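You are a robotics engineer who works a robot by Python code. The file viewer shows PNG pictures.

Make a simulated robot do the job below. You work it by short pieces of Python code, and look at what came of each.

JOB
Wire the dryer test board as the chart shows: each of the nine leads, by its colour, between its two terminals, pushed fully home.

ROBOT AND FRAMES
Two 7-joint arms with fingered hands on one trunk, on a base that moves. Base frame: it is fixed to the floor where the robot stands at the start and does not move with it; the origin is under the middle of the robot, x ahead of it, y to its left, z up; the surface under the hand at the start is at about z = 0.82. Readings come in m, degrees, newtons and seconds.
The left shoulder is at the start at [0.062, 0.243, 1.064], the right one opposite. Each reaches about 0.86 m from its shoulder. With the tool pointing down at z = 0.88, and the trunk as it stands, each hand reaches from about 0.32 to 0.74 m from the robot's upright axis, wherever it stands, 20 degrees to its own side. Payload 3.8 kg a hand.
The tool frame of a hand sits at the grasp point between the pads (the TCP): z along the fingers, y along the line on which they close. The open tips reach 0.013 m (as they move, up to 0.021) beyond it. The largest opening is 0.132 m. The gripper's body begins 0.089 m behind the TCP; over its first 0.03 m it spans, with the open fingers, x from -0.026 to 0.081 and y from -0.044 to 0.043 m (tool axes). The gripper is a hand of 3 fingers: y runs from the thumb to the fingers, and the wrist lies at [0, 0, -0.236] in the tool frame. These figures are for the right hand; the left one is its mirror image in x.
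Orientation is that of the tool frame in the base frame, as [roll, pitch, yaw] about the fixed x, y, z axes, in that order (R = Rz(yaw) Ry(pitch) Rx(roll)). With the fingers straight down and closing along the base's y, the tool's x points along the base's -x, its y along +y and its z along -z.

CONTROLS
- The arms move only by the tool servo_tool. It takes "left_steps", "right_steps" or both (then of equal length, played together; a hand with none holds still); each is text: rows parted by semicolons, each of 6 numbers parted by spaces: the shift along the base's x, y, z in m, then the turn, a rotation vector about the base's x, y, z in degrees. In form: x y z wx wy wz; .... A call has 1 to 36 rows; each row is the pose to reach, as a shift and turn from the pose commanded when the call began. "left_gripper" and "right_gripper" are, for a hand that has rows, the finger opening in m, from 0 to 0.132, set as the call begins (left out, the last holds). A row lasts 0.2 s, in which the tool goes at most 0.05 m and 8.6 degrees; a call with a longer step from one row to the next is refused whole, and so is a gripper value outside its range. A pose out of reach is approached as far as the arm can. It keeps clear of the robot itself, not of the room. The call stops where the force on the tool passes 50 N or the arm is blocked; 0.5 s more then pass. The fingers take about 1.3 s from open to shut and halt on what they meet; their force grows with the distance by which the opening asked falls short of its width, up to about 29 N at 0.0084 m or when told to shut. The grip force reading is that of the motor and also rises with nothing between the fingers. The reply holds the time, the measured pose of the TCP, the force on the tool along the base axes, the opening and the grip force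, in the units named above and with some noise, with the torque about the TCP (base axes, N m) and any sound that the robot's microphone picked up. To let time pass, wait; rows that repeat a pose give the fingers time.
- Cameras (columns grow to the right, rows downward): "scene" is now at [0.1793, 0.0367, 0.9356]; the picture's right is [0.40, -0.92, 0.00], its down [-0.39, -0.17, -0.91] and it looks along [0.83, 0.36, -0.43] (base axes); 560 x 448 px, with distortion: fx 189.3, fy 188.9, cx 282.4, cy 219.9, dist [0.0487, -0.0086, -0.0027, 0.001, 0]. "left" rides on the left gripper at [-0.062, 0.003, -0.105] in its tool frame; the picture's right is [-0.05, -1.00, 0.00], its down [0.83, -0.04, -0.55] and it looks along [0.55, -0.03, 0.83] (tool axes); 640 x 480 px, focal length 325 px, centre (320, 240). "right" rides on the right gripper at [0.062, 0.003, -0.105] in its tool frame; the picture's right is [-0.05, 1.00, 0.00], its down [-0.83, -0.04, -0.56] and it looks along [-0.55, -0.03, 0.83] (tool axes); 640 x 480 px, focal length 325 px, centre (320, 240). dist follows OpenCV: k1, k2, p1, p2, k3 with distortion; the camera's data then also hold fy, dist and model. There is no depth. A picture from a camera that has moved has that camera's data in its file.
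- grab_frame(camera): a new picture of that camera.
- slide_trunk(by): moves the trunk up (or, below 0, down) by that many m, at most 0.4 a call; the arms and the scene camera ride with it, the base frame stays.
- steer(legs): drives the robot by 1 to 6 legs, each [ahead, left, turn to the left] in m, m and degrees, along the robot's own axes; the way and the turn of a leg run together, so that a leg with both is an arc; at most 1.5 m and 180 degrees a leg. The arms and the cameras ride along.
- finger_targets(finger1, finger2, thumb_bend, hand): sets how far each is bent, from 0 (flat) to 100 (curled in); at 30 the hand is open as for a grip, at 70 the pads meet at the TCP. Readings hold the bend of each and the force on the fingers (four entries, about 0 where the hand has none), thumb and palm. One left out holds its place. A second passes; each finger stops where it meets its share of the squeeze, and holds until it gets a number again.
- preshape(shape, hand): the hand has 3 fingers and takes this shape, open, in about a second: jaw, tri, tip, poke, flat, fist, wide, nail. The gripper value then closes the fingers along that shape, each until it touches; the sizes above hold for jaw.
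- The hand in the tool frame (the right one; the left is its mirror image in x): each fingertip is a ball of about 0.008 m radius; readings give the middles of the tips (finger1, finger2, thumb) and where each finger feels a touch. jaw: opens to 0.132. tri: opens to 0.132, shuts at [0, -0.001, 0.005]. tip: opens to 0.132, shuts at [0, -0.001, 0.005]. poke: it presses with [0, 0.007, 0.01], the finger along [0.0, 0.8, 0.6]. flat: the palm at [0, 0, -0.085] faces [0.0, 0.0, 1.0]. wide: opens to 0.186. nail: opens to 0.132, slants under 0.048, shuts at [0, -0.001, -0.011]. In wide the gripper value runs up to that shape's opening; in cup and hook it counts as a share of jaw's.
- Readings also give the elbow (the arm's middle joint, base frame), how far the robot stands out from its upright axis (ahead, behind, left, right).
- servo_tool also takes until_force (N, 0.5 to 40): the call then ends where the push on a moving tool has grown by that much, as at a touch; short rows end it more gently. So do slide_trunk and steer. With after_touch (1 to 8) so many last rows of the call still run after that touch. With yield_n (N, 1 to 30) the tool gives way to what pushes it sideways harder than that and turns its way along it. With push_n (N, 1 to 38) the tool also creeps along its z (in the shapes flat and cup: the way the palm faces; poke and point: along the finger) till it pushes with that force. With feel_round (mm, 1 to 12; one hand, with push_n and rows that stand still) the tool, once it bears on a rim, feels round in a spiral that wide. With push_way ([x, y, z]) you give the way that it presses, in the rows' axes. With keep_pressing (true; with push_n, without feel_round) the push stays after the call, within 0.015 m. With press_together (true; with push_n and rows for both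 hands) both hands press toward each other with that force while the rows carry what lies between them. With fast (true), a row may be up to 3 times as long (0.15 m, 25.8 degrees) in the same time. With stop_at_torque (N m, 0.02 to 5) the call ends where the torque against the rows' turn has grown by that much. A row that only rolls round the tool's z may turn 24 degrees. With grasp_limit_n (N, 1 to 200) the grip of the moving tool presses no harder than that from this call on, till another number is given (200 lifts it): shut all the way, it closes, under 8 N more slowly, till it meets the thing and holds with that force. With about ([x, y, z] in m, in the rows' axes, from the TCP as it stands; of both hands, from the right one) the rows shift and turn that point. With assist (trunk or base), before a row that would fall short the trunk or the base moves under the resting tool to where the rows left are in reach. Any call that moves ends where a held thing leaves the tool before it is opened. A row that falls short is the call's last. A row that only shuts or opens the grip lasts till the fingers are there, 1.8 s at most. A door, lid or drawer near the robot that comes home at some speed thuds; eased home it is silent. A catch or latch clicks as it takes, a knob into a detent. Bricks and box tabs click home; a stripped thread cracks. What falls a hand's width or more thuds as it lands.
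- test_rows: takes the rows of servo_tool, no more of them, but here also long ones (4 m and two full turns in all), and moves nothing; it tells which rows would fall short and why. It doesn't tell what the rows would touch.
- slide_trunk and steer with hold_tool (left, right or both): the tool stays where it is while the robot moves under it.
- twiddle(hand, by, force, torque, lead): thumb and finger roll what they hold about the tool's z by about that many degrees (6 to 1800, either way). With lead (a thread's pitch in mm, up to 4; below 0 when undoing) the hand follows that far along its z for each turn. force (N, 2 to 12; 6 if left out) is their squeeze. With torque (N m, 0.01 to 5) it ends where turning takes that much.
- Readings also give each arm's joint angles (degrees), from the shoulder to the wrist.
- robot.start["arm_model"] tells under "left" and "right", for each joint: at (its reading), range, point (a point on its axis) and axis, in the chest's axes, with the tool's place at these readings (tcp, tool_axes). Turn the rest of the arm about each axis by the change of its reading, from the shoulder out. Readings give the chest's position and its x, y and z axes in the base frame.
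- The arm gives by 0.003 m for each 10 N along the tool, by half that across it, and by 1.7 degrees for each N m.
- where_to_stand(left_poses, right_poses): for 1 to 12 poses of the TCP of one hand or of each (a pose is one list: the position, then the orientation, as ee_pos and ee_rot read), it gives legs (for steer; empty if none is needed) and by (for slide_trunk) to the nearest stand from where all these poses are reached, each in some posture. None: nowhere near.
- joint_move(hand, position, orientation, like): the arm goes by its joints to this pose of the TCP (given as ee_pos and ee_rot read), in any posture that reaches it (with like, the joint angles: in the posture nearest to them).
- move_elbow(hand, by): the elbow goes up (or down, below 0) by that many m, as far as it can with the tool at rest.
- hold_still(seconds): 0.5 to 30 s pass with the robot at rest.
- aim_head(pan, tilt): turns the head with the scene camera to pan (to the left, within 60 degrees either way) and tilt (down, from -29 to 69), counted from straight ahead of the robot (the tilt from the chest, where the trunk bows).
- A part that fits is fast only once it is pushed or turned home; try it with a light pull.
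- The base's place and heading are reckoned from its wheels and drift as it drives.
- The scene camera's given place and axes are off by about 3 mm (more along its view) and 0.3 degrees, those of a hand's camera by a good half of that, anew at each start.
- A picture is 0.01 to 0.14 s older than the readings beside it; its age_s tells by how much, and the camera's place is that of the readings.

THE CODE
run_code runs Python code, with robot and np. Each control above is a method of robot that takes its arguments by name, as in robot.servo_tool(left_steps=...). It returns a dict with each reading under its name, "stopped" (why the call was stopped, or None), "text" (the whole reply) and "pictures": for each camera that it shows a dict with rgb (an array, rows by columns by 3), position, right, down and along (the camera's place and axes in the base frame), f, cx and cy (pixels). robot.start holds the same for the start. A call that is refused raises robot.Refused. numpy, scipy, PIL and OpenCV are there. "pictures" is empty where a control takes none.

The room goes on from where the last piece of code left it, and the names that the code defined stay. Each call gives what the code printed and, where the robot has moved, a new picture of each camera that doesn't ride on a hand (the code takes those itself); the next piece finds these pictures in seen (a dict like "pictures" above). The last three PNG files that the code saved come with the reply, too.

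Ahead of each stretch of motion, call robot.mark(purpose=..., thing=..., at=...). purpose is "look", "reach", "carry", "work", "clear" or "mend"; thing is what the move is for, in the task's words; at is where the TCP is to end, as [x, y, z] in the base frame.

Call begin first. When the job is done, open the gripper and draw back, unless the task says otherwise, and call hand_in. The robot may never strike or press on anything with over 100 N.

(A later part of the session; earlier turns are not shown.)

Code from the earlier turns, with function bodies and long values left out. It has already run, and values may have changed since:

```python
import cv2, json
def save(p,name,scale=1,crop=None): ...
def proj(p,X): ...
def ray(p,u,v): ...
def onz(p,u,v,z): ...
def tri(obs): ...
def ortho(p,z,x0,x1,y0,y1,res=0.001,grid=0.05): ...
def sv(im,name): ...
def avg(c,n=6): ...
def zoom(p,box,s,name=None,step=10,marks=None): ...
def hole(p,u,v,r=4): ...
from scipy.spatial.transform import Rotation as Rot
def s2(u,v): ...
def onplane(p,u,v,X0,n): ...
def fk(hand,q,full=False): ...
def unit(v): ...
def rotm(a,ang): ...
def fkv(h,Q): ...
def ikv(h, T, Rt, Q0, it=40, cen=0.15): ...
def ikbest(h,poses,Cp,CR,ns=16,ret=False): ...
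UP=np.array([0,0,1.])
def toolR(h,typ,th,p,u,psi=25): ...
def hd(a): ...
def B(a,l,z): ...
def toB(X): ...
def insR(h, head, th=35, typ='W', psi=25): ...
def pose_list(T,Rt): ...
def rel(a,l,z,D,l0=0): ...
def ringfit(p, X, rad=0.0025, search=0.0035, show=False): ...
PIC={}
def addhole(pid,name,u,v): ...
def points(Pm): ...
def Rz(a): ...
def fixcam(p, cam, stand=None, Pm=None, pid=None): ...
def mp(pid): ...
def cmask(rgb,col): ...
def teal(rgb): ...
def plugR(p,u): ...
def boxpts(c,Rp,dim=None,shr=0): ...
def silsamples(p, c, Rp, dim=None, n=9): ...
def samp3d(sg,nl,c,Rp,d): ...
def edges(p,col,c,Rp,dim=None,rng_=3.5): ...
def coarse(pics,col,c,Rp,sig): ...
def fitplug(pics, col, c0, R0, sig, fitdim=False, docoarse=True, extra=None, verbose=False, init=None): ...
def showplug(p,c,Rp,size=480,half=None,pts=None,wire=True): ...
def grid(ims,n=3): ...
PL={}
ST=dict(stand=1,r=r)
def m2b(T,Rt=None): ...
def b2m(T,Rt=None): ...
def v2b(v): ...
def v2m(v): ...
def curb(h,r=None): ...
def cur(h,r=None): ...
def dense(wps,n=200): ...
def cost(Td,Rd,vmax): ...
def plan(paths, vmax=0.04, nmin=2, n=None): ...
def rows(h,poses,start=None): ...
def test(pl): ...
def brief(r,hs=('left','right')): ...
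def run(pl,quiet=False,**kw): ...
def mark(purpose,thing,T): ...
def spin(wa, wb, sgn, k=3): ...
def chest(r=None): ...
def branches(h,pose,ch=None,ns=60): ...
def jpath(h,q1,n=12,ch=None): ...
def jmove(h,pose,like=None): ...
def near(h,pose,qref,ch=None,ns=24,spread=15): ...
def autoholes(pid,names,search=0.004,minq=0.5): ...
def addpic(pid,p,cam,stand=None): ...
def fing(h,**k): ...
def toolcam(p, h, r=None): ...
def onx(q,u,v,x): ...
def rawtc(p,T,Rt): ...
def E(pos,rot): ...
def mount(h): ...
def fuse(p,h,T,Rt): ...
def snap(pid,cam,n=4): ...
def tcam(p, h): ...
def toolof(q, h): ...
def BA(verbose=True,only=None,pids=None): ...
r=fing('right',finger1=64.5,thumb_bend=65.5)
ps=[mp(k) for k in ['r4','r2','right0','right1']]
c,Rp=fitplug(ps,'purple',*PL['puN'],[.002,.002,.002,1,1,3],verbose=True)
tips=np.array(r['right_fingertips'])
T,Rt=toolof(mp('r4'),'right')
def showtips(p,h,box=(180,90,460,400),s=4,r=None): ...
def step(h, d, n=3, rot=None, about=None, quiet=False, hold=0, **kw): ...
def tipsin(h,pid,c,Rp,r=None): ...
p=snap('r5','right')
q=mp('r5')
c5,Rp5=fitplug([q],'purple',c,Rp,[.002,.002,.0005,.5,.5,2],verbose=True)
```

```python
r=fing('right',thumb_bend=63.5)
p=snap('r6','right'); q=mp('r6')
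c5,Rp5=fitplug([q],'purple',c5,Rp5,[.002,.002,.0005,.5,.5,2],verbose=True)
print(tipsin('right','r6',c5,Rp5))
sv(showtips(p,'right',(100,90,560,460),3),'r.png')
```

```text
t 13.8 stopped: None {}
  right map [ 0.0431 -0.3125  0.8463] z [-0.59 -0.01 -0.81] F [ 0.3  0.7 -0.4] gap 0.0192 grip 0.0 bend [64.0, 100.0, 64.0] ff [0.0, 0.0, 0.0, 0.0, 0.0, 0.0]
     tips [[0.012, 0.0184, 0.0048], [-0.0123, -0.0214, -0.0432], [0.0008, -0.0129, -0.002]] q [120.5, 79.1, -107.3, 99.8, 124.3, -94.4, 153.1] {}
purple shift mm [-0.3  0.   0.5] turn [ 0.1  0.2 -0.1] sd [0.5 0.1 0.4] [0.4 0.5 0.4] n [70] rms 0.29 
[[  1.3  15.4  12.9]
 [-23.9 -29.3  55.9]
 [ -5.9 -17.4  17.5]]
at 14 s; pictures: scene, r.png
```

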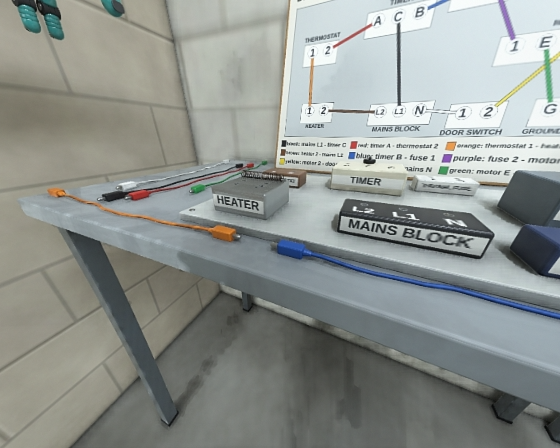

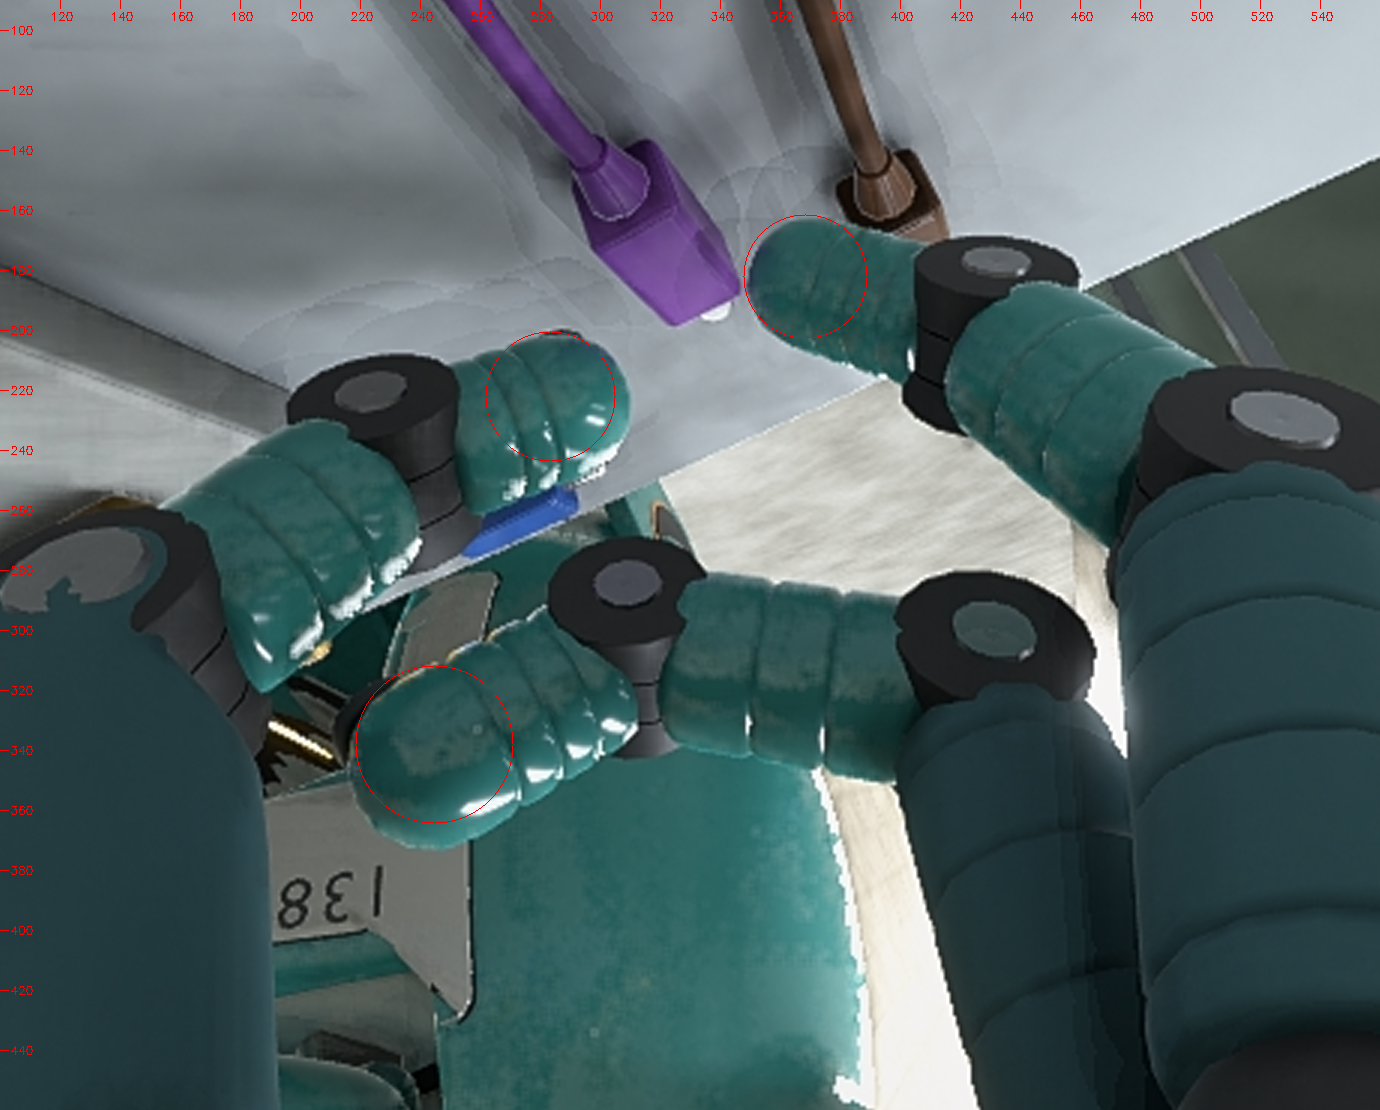

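```python
r=fing('right',thumb_bend=54)
p=snap('r7','right')
print(tipsin('right','r7',c5,Rp5))
sv(showtips(p,'right',(100,90,560,460),2),'r.png')
```

```text
t 14.7 stopped: None {}
  right map [ 0.0431 -0.3125  0.8463] z [-0.59 -0.01 -0.81] F [0.2 0.3 0.1] gap 0.0323 grip 0.0 bend [64.0, 100.0, 44.0] ff [0.0, 0.0, 0.0, 0.0, 0.0, 0.1]
     tips [[0.012, 0.0184, 0.0048], [-0.0123, -0.0214, -0.0432], [-0.0005, -0.0279, -0.0001]] q [120.5, 79.1, -107.3, 99.8, 124.3, -94.4, 153.1] {}
[[  1.3  15.4  12.9]
 [-23.9 -29.3  55.9]
 [ -9.2 -31.6  13.3]]
at 15 s; pictures: scene, r.png
```

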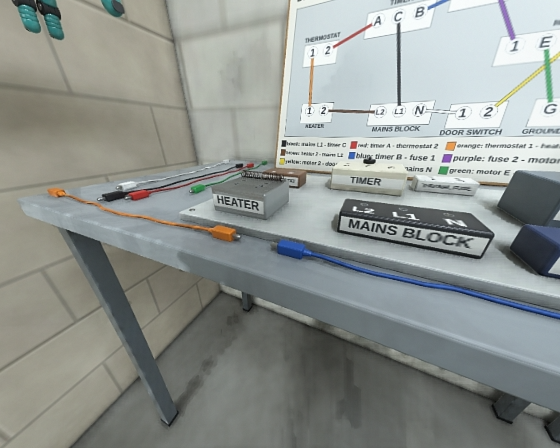

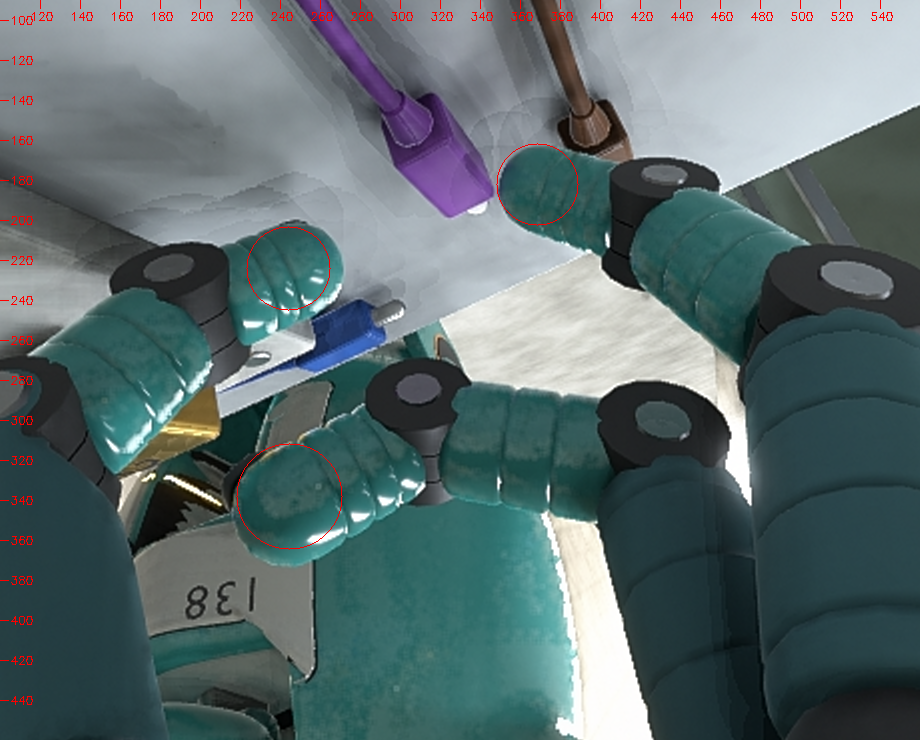

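```python
r=fing('left',finger1=60,finger2=100,thumb_bend=45)
print(r['right_fingertips'],r['right_bend'])
r=fing('left',finger2=100)
print(r['right_fingertips'],r['right_bend'])
p=avg('left',3); sv(showtips(p,'left',(80,90,540,460),2),'l.png')
```

```text
t 16.0 stopped: None {}
  left map [0.0349 0.3985 1.0506] z [-0.  0. -1.] F [ 0.   1.1 -0.6] gap 0.071 grip 0.0 bend [57.0, 70.0, 45.0] ff [0.0, 0.0, 0.1, 0.1, 0.1, 0.0]
     tips [[-0.0119, 0.0274, 0.0072], [0.0119, 0.008, 0.0058], [0.0001, -0.056, 0.0051]] q [8.8, 110.5, 46.7, 106.6, -63.2, 109.0, -55.2] {}
[[0.012, 0.0184, 0.0048], [-0.0123, -0.0214, -0.0432], [-0.0005, -0.0279, -0.0001]] [64.0, 100.0, 44.0]
t 17.3 stopped: None {}
  left map [0.0349 0.3985 1.0506] z [-0.  0. -1.] F [-0.4  0.4 -0.2] gap 0.0606 grip 0.1 bend [60.0, 92.0, 40.0] ff [0.0, 0.0, 0.1, 0.0, 0.0, 0.0]
     tips [[-0.0125, 0.0256, 0.0059], [0.0116, -0.0213, -0.0291], [0.0, -0.0498, 0.0033]] q [8.8, 110.5, 46.7, 106.6, -63.2, 109.0, -55.2] {}
[[0.012, 0.0184, 0.0048], [-0.0123, -0.0214, -0.0432], [-0.0005, -0.0279, -0.0001]] [64.0, 100.0, 44.0]
at 17 s; pictures: scene, l.png
```

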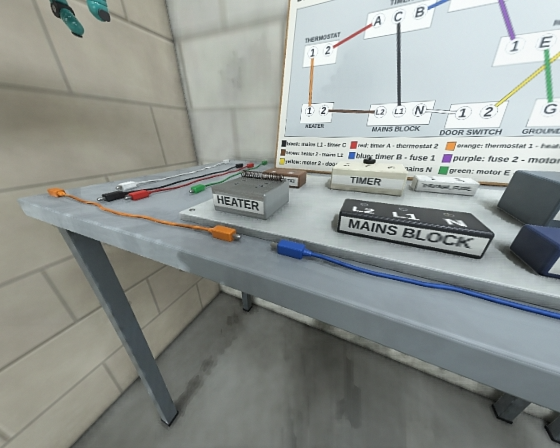

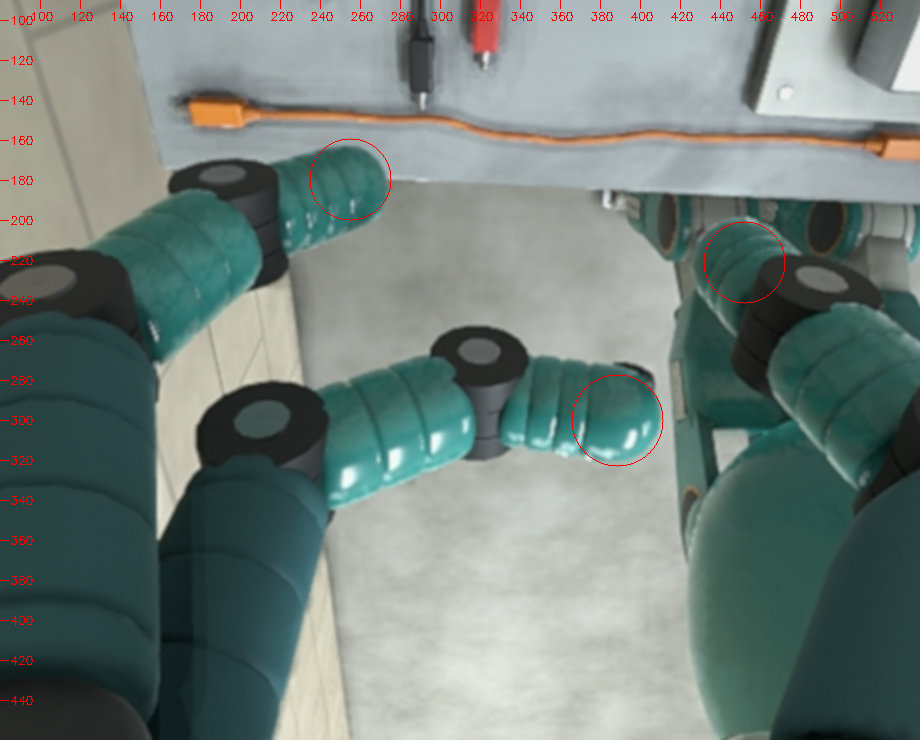

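```python
BOX=dict(table=(-0.05,0.55,-0.57,0.57,0.78,0.822),board=(0,0.3,-0.26,0.26,0.8,0.8325),G=(.02,.063,-.243,-.2,.8,.8535),door=(.02,.058,-.164,-.086,.8,.8595),mains=(.026,.07,-.057,.057,.8,.8595),
 heater=(.024,.097,.142,.219,.8,.8675),coil=(.083,.096,.146,.215,.8,.879),motor=(.108,.19,-.244,-.127,.8,.8835),shaft=(.145,.157,-.267,-.24,.85,.863),fuse=(.232,.272,-.119,-.042,.8,.8555),
 timer=(.19,.274,-.017,.096,.8,.875),knob=(.252,.28,.028,.052,.8,.89),thermo=(.17,.215,.152,.228,.8,.8595),chart=(.385,.41,-.305,.305,.8,1.25),wallL=(-1,1,.74,.9,0,2),wallB=(.55,.7,-2,2,0,2))
def handpts(h):
    s=1 if h=='right' else -1; P_=[]
    def cap(a,b,r0,r1,name,n=4):
        for t in np.linspace(0,1,n): P_.append((*(np.array(a)*(1-t)+np.array(b)*t),r0*(1-t)+r1*t,name))
    cap((.012,.011,.0045),(.012,.030,-.014),.0075,.009,'f1'); cap((.012,.030,-.014),(.012,.042,-.048),.011,.013,'f1m'); cap((.012,.042,-.048),(.012,.03,-.09),.014,.015,'f1p')
    cap((0,-.014,-.002),(0,-.034,-.017),.0082,.010,'th'); cap((0,-.034,-.017),(0,-.048,-.047),.012,.014,'thm'); cap((0,-.048,-.047),(0,-.03,-.09),.015,.016,'thp')
    cap((-.012,-.021,-.043),(-.012,-.002,-.029),.008,.011,'f2'); cap((-.012,-.002,-.029),(-.012,.029,-.043),.011,.013,'f2m'); cap((-.012,.029,-.043),(-.012,.03,-.09),.014,.015,'f2p')
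    for x in(-.026,0,.028):
        for y in(-.044,-.022,0,.022,.044):
            for z in(-.089,-.114,-.138): P_.append((x,y,z,.001,'palm'))
    for x in(.05,.081):
        for y in(-.025,0,.028):
            for z in(-.089,-.125): P_.append((x,y,z,.001,'cam'))
    cap((0,0,-.165),(0,0,-.24),.042,.05,'wrist')
    A=np.array([p[:4] for p in P_],float); A[:,0]*=s
    return A[:,:3],A[:,3],[p[4] for p in P_]
HP={h:handpts(h) for h in('left','right')}
def clear(h,T,Rt,skip=(),top=4):
    X,rad,nm=HP[h]; W=X@Rt.T+T; out={}
    for k,b in BOX.items():
        if k in skip: continue
        lo=np.array(b[0::2]); hi=np.array(b[1::2]); d=np.maximum(lo-W,W-hi); sd=np.linalg.norm(np.maximum(d,0),axis=1)+np.minimum(d.max(1),0)-rad
        for i in np.argsort(sd)[:12]: out.setdefault((k,nm[i]),round(sd[i]*1e3,1))
    return sorted(out.items(),key=lambda kv:kv[1])[:top]
def gripframe(h,th,F1=(.012,.0105,.0045),TB=(.0003,-.013,-.002)):
    # pinch point and the plug's axes [p,n,u] in the tool frame
    s=np.array([1 if h=='right' else -1,1,1]); F1=np.array(F1)*s; TB=np.array(TB)*s; n=unit(F1-TB)
    z=unit(np.array([0,0,1.])-n*n[2]); m=np.cross(n,z); m*=np.sign(m[0]*s[0]); t=np.radians(th)
    return (F1+TB)/2,plugR(np.sin(t)*z-np.cos(t)*m,-np.cos(t)*z-np.sin(t)*m)
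def toolfor(h,Xp,Rp,th):
    pin,G=gripframe(h,th); Rt=Rp@G.T; return Xp-Rt@pin,Rt
Rflat=plugR(Rp5[:,0]*[1,1,0],UP)
for th in(30,36,40):
    T,Rt=toolfor('right',c5+Rflat@[-0.003,0,0.003],Rflat,th); print(th,T.round(4),clear('right',T,Rt,top=7),near('right',(T,Rt),ST['r']['right_joint angles']),np.round(Rot.from_matrix(Rt@cur('right')[1].T).as_rotvec(degrees=True),1))
```

```text
30 [ 0.0417 -0.317   0.8341] [(('table', 'th'), np.float64(-0.1)), (('table', 'thm'), np.float64(0.5)), (('table', 'f1'), np.float64(1.1)), (('board', 'thm'), np.float64(4.8)), (('board', 'thp'), np.float64(6.8)), (('G', 'thp'), np.float64(10.0)), (('G', 'thm'), np.float64(11.0))] (11, array([ 128.6,   74.3, -116.9,  107.3,  115. ,  -90.4,  160.4]), array([-0.028, -0.446,  1.176])) [-11.6  -6.2   7.6]
36 [ 0.0421 -0.317   0.8346] [(('table', 'thm'), np.float64(-0.8)), (('table', 'th'), np.float64(-0.1)), (('table', 'f1'), np.float64(1.1)), (('board', 'thm'), np.float64(2.6)), (('board', 'thp'), np.float64(3.5)), (('G', 'thp'), np.float64(11.3)), (('motor', 'thp'), np.float64(11.4))] (15, array([ 126.5,   71.2, -116.7,  101.8,  118.8,  -94.3,  156.5]), array([-0.015, -0.435,  1.168])) [-11.2  -0.2   8.2]
40 [ 0.0424 -0.317   0.8349] [(('table', 'thm'), np.float64(-1.8)), (('table', 'th'), np.float64(-0.1)), (('table', 'f1'), np.float64(1.1)), (('board', 'thp'), np.float64(1.1)), (('board', 'thm'), np.float64(1.1)), (('motor', 'thp'), np.float64(9.3)), (('table', 'thp'), np.float64(11.2))] (18, array([ 125.5,   68.9, -117.2,   98.1,  121.2,  -96.8,  153.9]), array([-0.006, -0.427,  1.162])) [-11.    3.8   8.6]
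at 17 s; pictures: none, as the robot has not moved
```

```python
step('right',Rflat@[0.0055,0.0163,0.002],3)
r=fing('right',finger1=72.5)
print('left',r['left_fingertips'],r['left_bend'])
p=snap('r8','right'); q=mp('r8')
c5,Rp5=fitplug([q],'purple',c5,Rp5,[.002,.002,.0005,.5,.5,2],verbose=True)
print(tipsin('right','r8',c5,Rp5))
sv(showtips(p,'right',(160,90,460,360),4),'r.png')
```

```text
t 18.3 stopped: None {"right joints allow a turn about the tool's z of": [20.0, -330.0]}
  >> right joints allow a turn about the tool's z of: [20.0, -330.0]
  right map [ 0.0391 -0.33    0.8487] z [-0.59 -0.01 -0.81] F [0.5 0.6 0.3] gap 0.0325 grip 0.1 bend [64.0, 100.0, 44.0] ff [0.0, 0.1, 0.0, 0.0, 0.0, 0.0]
     tips [[0.012, 0.0184, 0.0048], [-0.0123, -0.0214, -0.0432], [-0.0005, -0.0279, -0.0001]] q [120.3, 81.5, -107.4, 100.1, 123.4, -95.6, 151.4] {}
t 19.2 stopped: None {}
  right map [ 0.0393 -0.3297  0.8486] z [-0.59 -0.01 -0.81] F [0.6 0.  0. ] gap 0.0192 grip 0.2 bend [72.0, 100.0, 44.0] ff [0.0, 0.0, 0.0, 0.1, 0.0, 0.0]
     tips [[0.0117, 0.0038, 0.0028], [-0.0123, -0.0214, -0.0432], [-0.0005, -0.0279, -0.0001]] q [120.3, 81.5, -107.4, 100.1, 123.4, -95.6, 151.4] {}
left [[-0.0125, 0.0256, 0.0059], [0.0122, -0.0216, -0.0442], [0.0002, -0.0407, 0.0001]] [60.0, 100.0, 41.0]
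purple shift mm [ 0.2  0.2 -0. ] turn [-0.1  0.4 -0.7] sd [0.4 0.2 0.3] [0.5 0.5 0.4] n [73] rms 0.31 
[[ -0.8  18.7  13.5]
 [-19.7 -13.   57.9]
 [ -4.7 -15.1  15.3]]
at 19 s; pictures: scene, r.png
```

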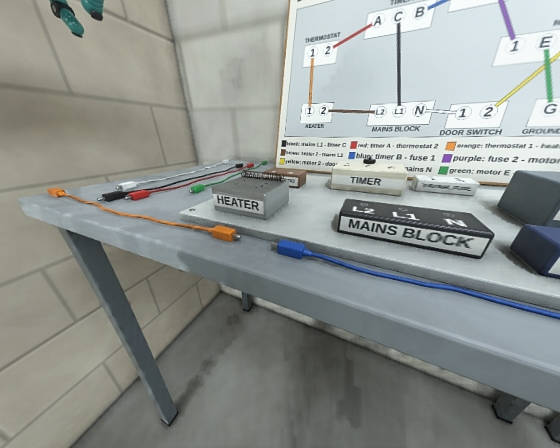

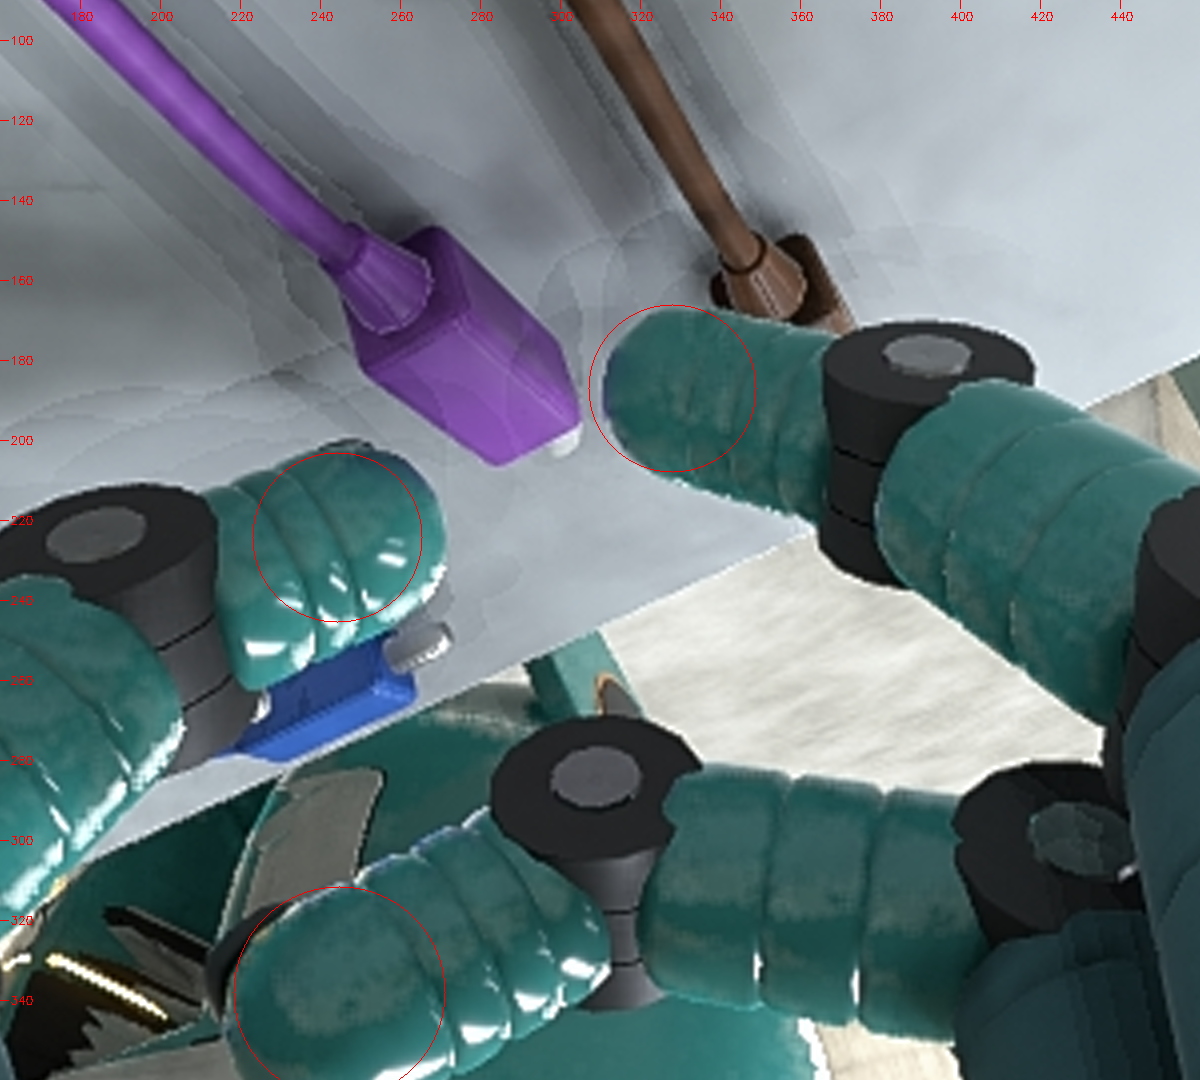

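```python
Rflat=plugR(Rp5[:,0]*[1,1,0],UP); T,Rt=cur('right'); ab=Rt@np.array([0.006,-0.012,0.001])
step('right',Rflat@[0.0013,-0.001,-0.006],2,rot=Rflat[:,0]*2.0,about=ab,quiet=True)
r=step('right',[0,0,-0.009],9,until_force=2.0)
p=snap('r9','right'); q=mp('r9')
c9,Rp9=fitplug([q],'purple',c5,Rp5,[.002,.002,.0005,.5,.5,2],verbose=True)
print(tipsin('right','r9',c9,Rp9)); T,Rt=cur('right'); print('tip z',(np.array(r['right_fingertips'])@Rt.T+T)[:,2])
sv(showtips(p,'right',(160,90,460,360),4),'r.png')
```

```text
t 21.9 stopped: stopped in row 8 (right hand): the force on the tool changed by as much as was asked; the commanded pose now lies on the row's line, as far along as the tool got {"right joints allow a turn about the tool's z of": [20.0, -330.0], 'stopped in row 8 (right hand)': "the force on the tool changed by as much as was asked; the commanded pose now lies on the row's line, as far along as the tool got"}
  >> right joints allow a turn about the tool's z of: [20.0, -330.0]
  >> stopped in row 8 (right hand): the force on the tool changed by as much as was asked; the commanded pose now lies on the row's line, as far along as the tool got
  right map [ 0.0358 -0.3268  0.8373] z [-0.59 -0.03 -0.81] F [-0.2 -0.4  0.6] gap 0.0175 grip 0.5 bend [72.0, 100.0, 54.0] ff [0.6, 0.0, 0.0, 0.1, 0.0, 0.1]
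     tips [[0.0117, 0.0038, 0.0028], [-0.0123, -0.0214, -0.0432], [0.0007, -0.0251, -0.0024]] q [119.3, 80.3, -107.7, 100.4, 122.3, -94.5, 153.0] {'right_touch': [[0.0156, 0.0016, 0.012], None, None]}
purple shift mm [1.  0.1 0.5] turn [-0.5  0.1 -0.2] sd [0.5 0.2 0.3] [0.7 0.4 0.4] n [70] rms 0.34 
[[  1.3  15.7   2.4]
 [-17.7 -17.6  45.5]
 [ -3.8 -15.1   4.9]]
tip z [0.83007318 0.87234202 0.83166928]
at 22 s; pictures: scene, r.png
```

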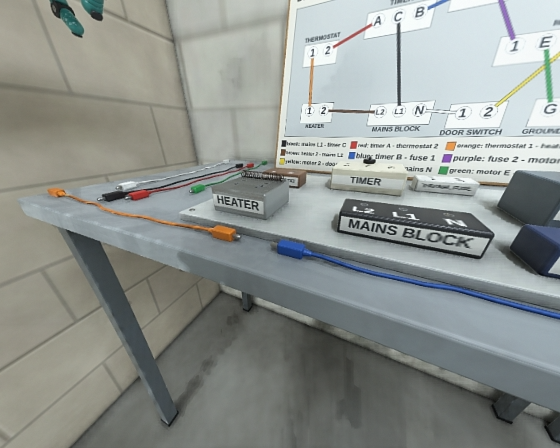

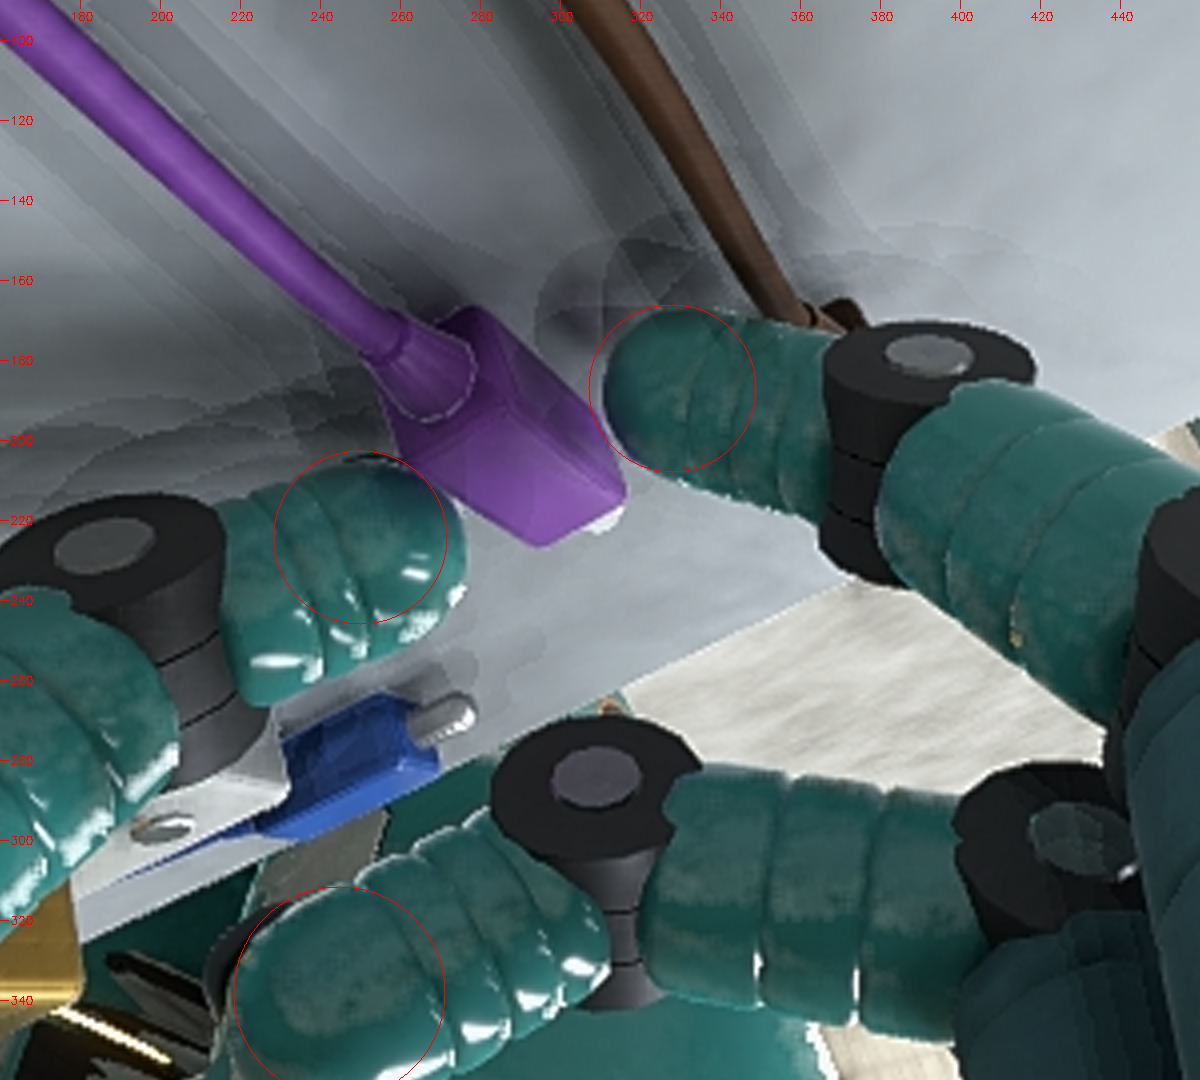

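```python
r=fing('right',finger1=90,thumb_bend=60)
p=snap('r10','right'); q=mp('r10')
c10,Rp10=fitplug([q],'purple',c9,Rp9,[.002,.003,.001,8,2,8],verbose=True)
print(tipsin('right','r10',c10,Rp10))
sv(np.hstack([cv2.resize(showtips(p,'right',(180,100,400,320),3),(660,660)),showplug(q,c10,Rp10,660)]),'r.png')
```

```text
t 23.0 stopped: None {}
  right map [ 0.0358 -0.3268  0.8371] z [-0.59 -0.03 -0.8 ] F [ 0.7  0.6 -0.6] gap 0.0091 grip 9.1 bend [72.0, 100.0, 61.0] ff [9.2, 0.0, 0.0, 0.0, 9.2, 0.0]
     tips [[0.0125, 0.0042, 0.001], [-0.0123, -0.0214, -0.0432], [0.0003, -0.0161, -0.0025]] q [119.3, 80.3, -107.7, 100.4, 122.3, -94.5, 153.0] {'right_touch': [[0.0089, -0.0001, 0.0011], None, [0.0037, -0.0118, -0.0003]]}
purple shift mm [ 3.6  4.6 -0.6] turn [-5.8 -2.8  3.1] sd [1.1 0.4 0.7] [1.8 1.2 0.9] n [36] rms 0.52 
[[ -3.   11.5   5.3]
 [-20.4 -25.6  44.5]
 [ -4.4 -12.3   7. ]]
at 23 s; pictures: scene, r.png
```

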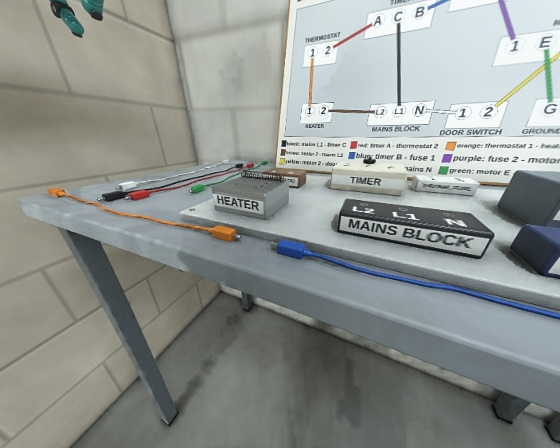

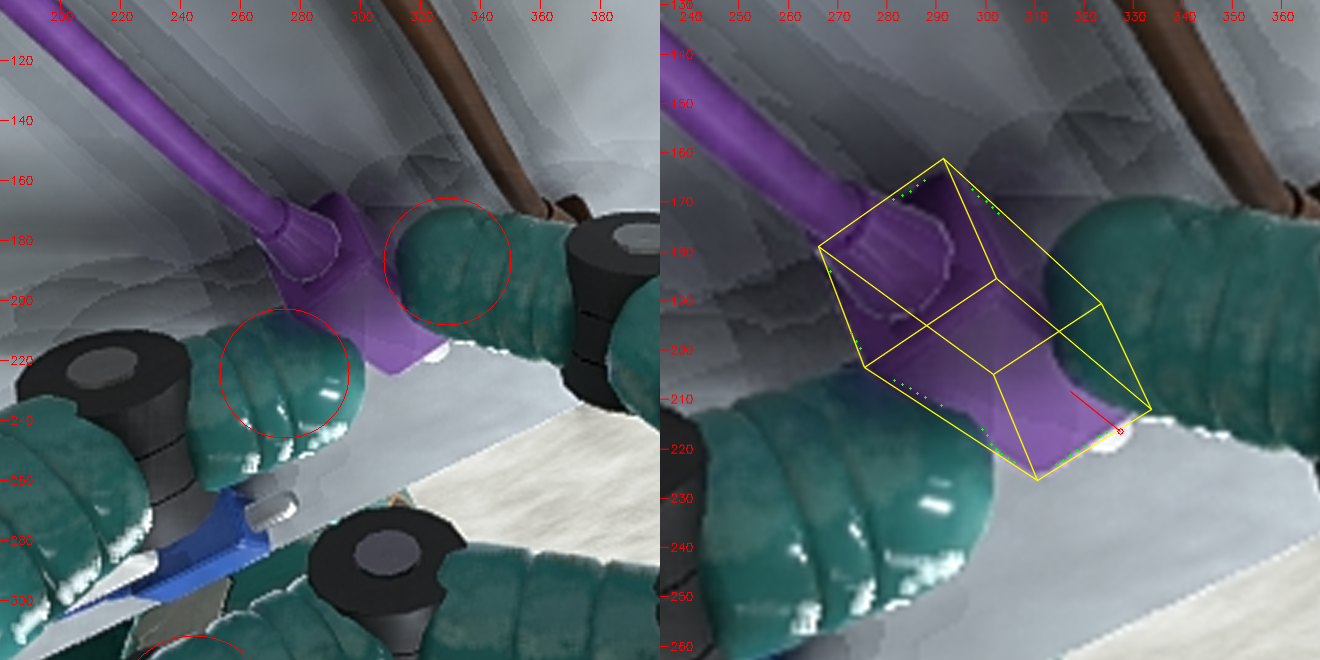

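```python
mark('carry','purple lead',[0.156,-0.149,0.90])
r=step('right',[-0.004,0,0.03],5)
p=snap('r11','right'); 
sv(showtips(p,'right',(180,100,400,320),5),'r.png'); save(p,'r2.png',1.5)
```

```text
t 24.3 stopped: None {"right joints allow a turn about the tool's z of": [20.0, -330.0]}
  >> right joints allow a turn about the tool's z of: [20.0, -330.0]
  right map [ 0.0321 -0.3278  0.8685] z [-0.59 -0.04 -0.81] F [-0.5  0.8  0. ] gap 0.0091 grip 9.1 bend [72.0, 100.0, 61.0] ff [8.9, 0.1, 0.0, 0.0, 9.0, 0.0]
     tips [[0.0125, 0.0042, 0.001], [-0.0123, -0.0214, -0.0432], [-0.0002, -0.0165, -0.0046]] q [122.2, 82.6, -106.3, 102.4, 123.4, -98.1, 154.8] {'right_touch': [[0.0089, -0.0003, 0.0009], None, [0.0035, -0.0113, -0.0003]]}
at 24 s; pictures: scene, r.png, r2.png
```

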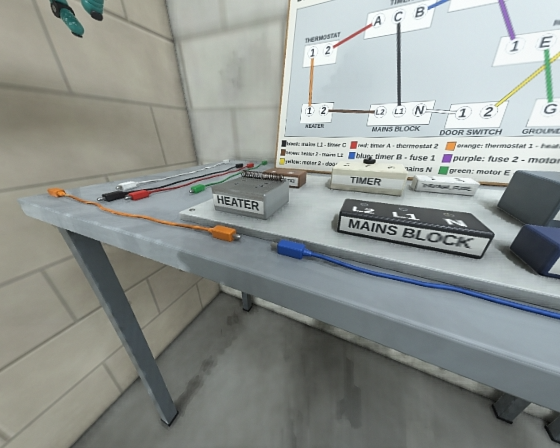

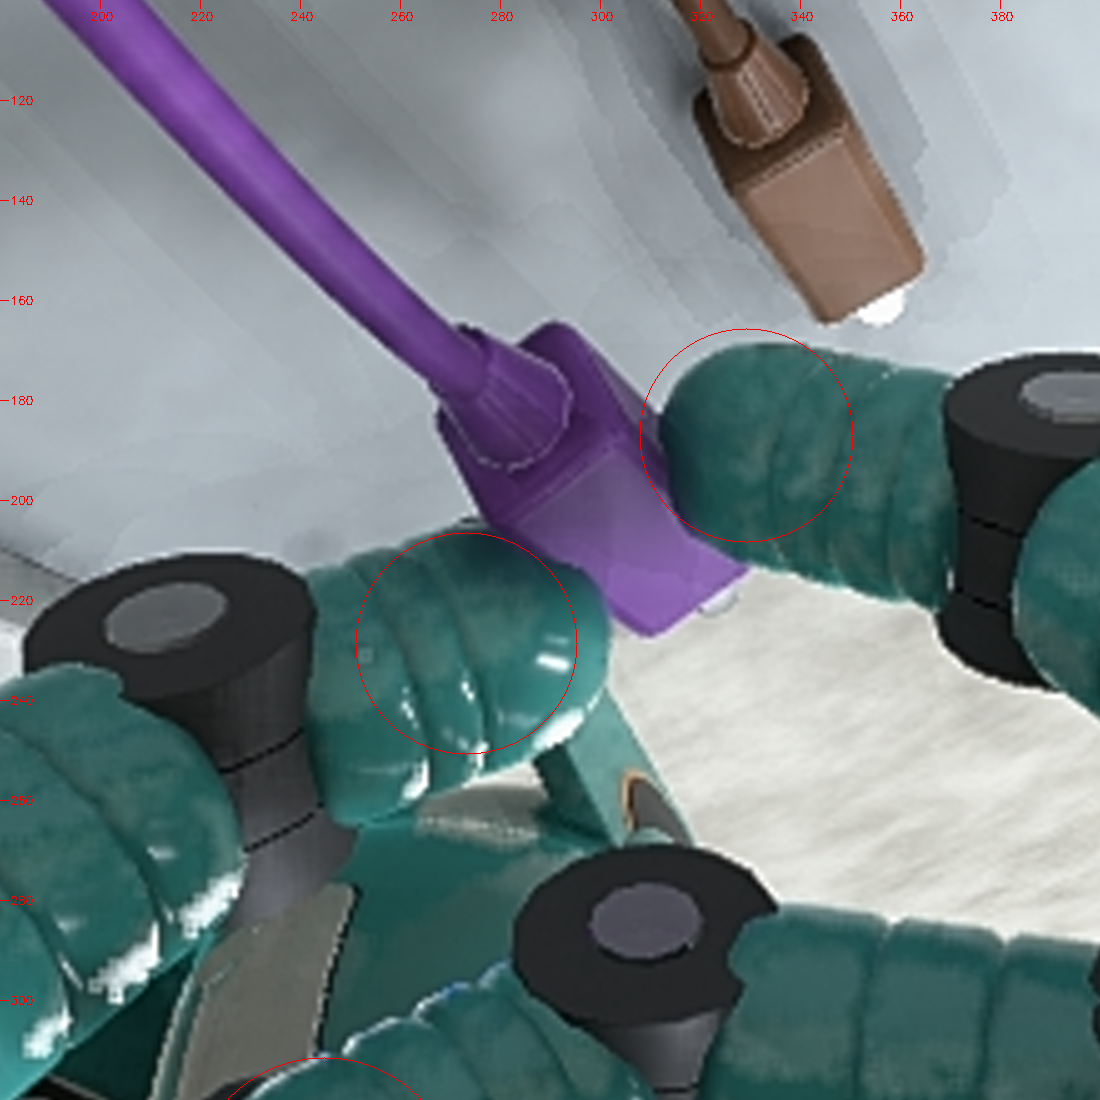

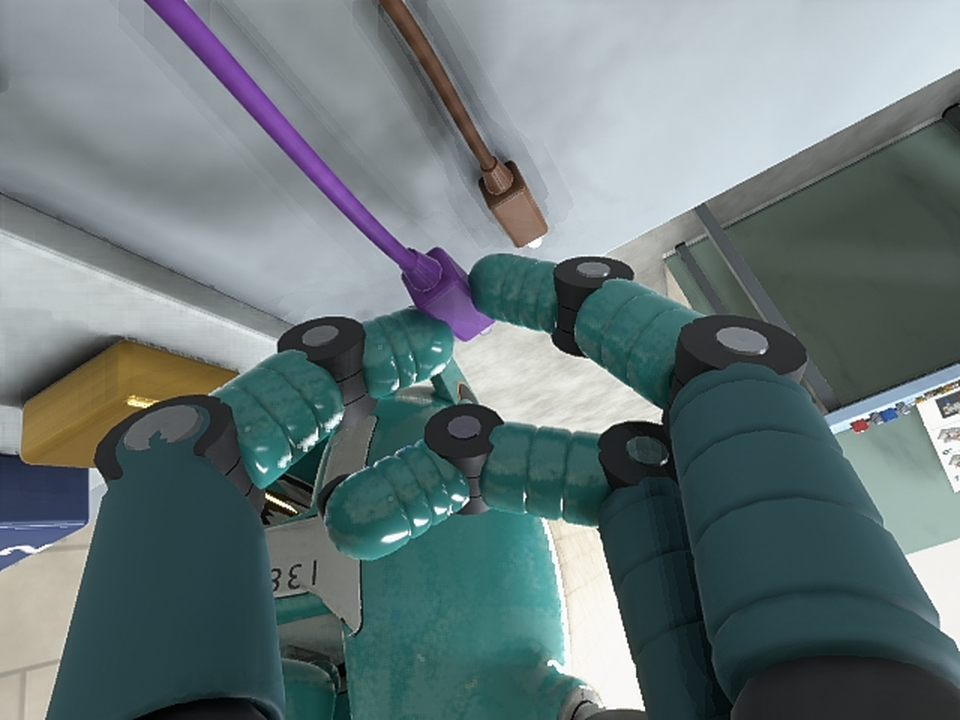

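```python
def teal(rgb):
    hsv=cv2.cvtColor(np.asarray(rgb).astype(np.float32)/255,cv2.COLOR_RGB2HSV); H,Sa,V=hsv[...,0],hsv[...,1],hsv[...,2]
    m=((H>158)&(H<200)&(Sa>0.27)).astype(np.uint8); m=cv2.morphologyEx(m,cv2.MORPH_OPEN,np.ones((3,3),np.uint8))
    return cv2.dilate(m,cv2.getStructuringElement(cv2.MORPH_ELLIPSE,(9,9))).astype(np.float32)
def fresh(p): return {k:v for k,v in p.items() if not k.startswith('_')}
T9,R9=toolof(mp('r9'),'right'); ct=R9.T@(c9-T9)+np.array([0.002,0.004,0]); Rpt=R9.T@Rp9
ims=[]
for pid in('r10','r11'):
    q=tcam(fresh(PIC[pid]['p']),'right')
    ch,Rh=fitplug([q],'purple',ct,Rpt,[.002,.003,.002,10,5,8],verbose=True)
    print(ch.round(4),Rh.T.round(3))
    print('tips',((np.array(ST['r']['right_fingertips'])-ch)@Rh*1e3).round(1)[[0,2]].tolist(),'touch',((np.array([ST['r']['right_touch'][0],ST['r']['right_touch'][2]])-ch)@Rh*1e3).round(1).tolist())
    ims.append(showplug(q,ch,Rh,700))
sv(np.hstack(ims),'r.png')
```

```text
purple shift mm [2.  0.6 0.8] turn [-4.8 -0.8  3.1] sd [1.5 0.5 1. ] [1.6 1.4 3.3] n [29] rms 0.39 
[ 0.0075 -0.006   0.0045] [[-0.703  0.395  0.592]
 [ 0.514  0.857  0.039]
 [-0.492  0.332 -0.805]]
tips [[-1.5, 11.1, 3.8], [-4.1, -13.3, 7.7]] touch [[-0.9, 5.4, 4.1], [-2.1, -6.8, 4.1]]
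purple shift mm [-1.1 -0.6  3.1] turn [-8.9 -1.9 -9.5] sd [1.5 0.5 1. ] [1.5 1.5 1.4] n [37] rms 0.61 
[ 0.008  -0.0075  0.0008] [[-0.806  0.205  0.556]
 [ 0.383  0.896  0.225]
 [-0.452  0.394 -0.801]]
tips [[-1.1, 12.3, 2.4], [1.8, -12.4, 4.5]] touch [[0.8, 6.9, 2.4], [2.3, -5.3, 1.4]]
at 24 s; pictures: r.png
```

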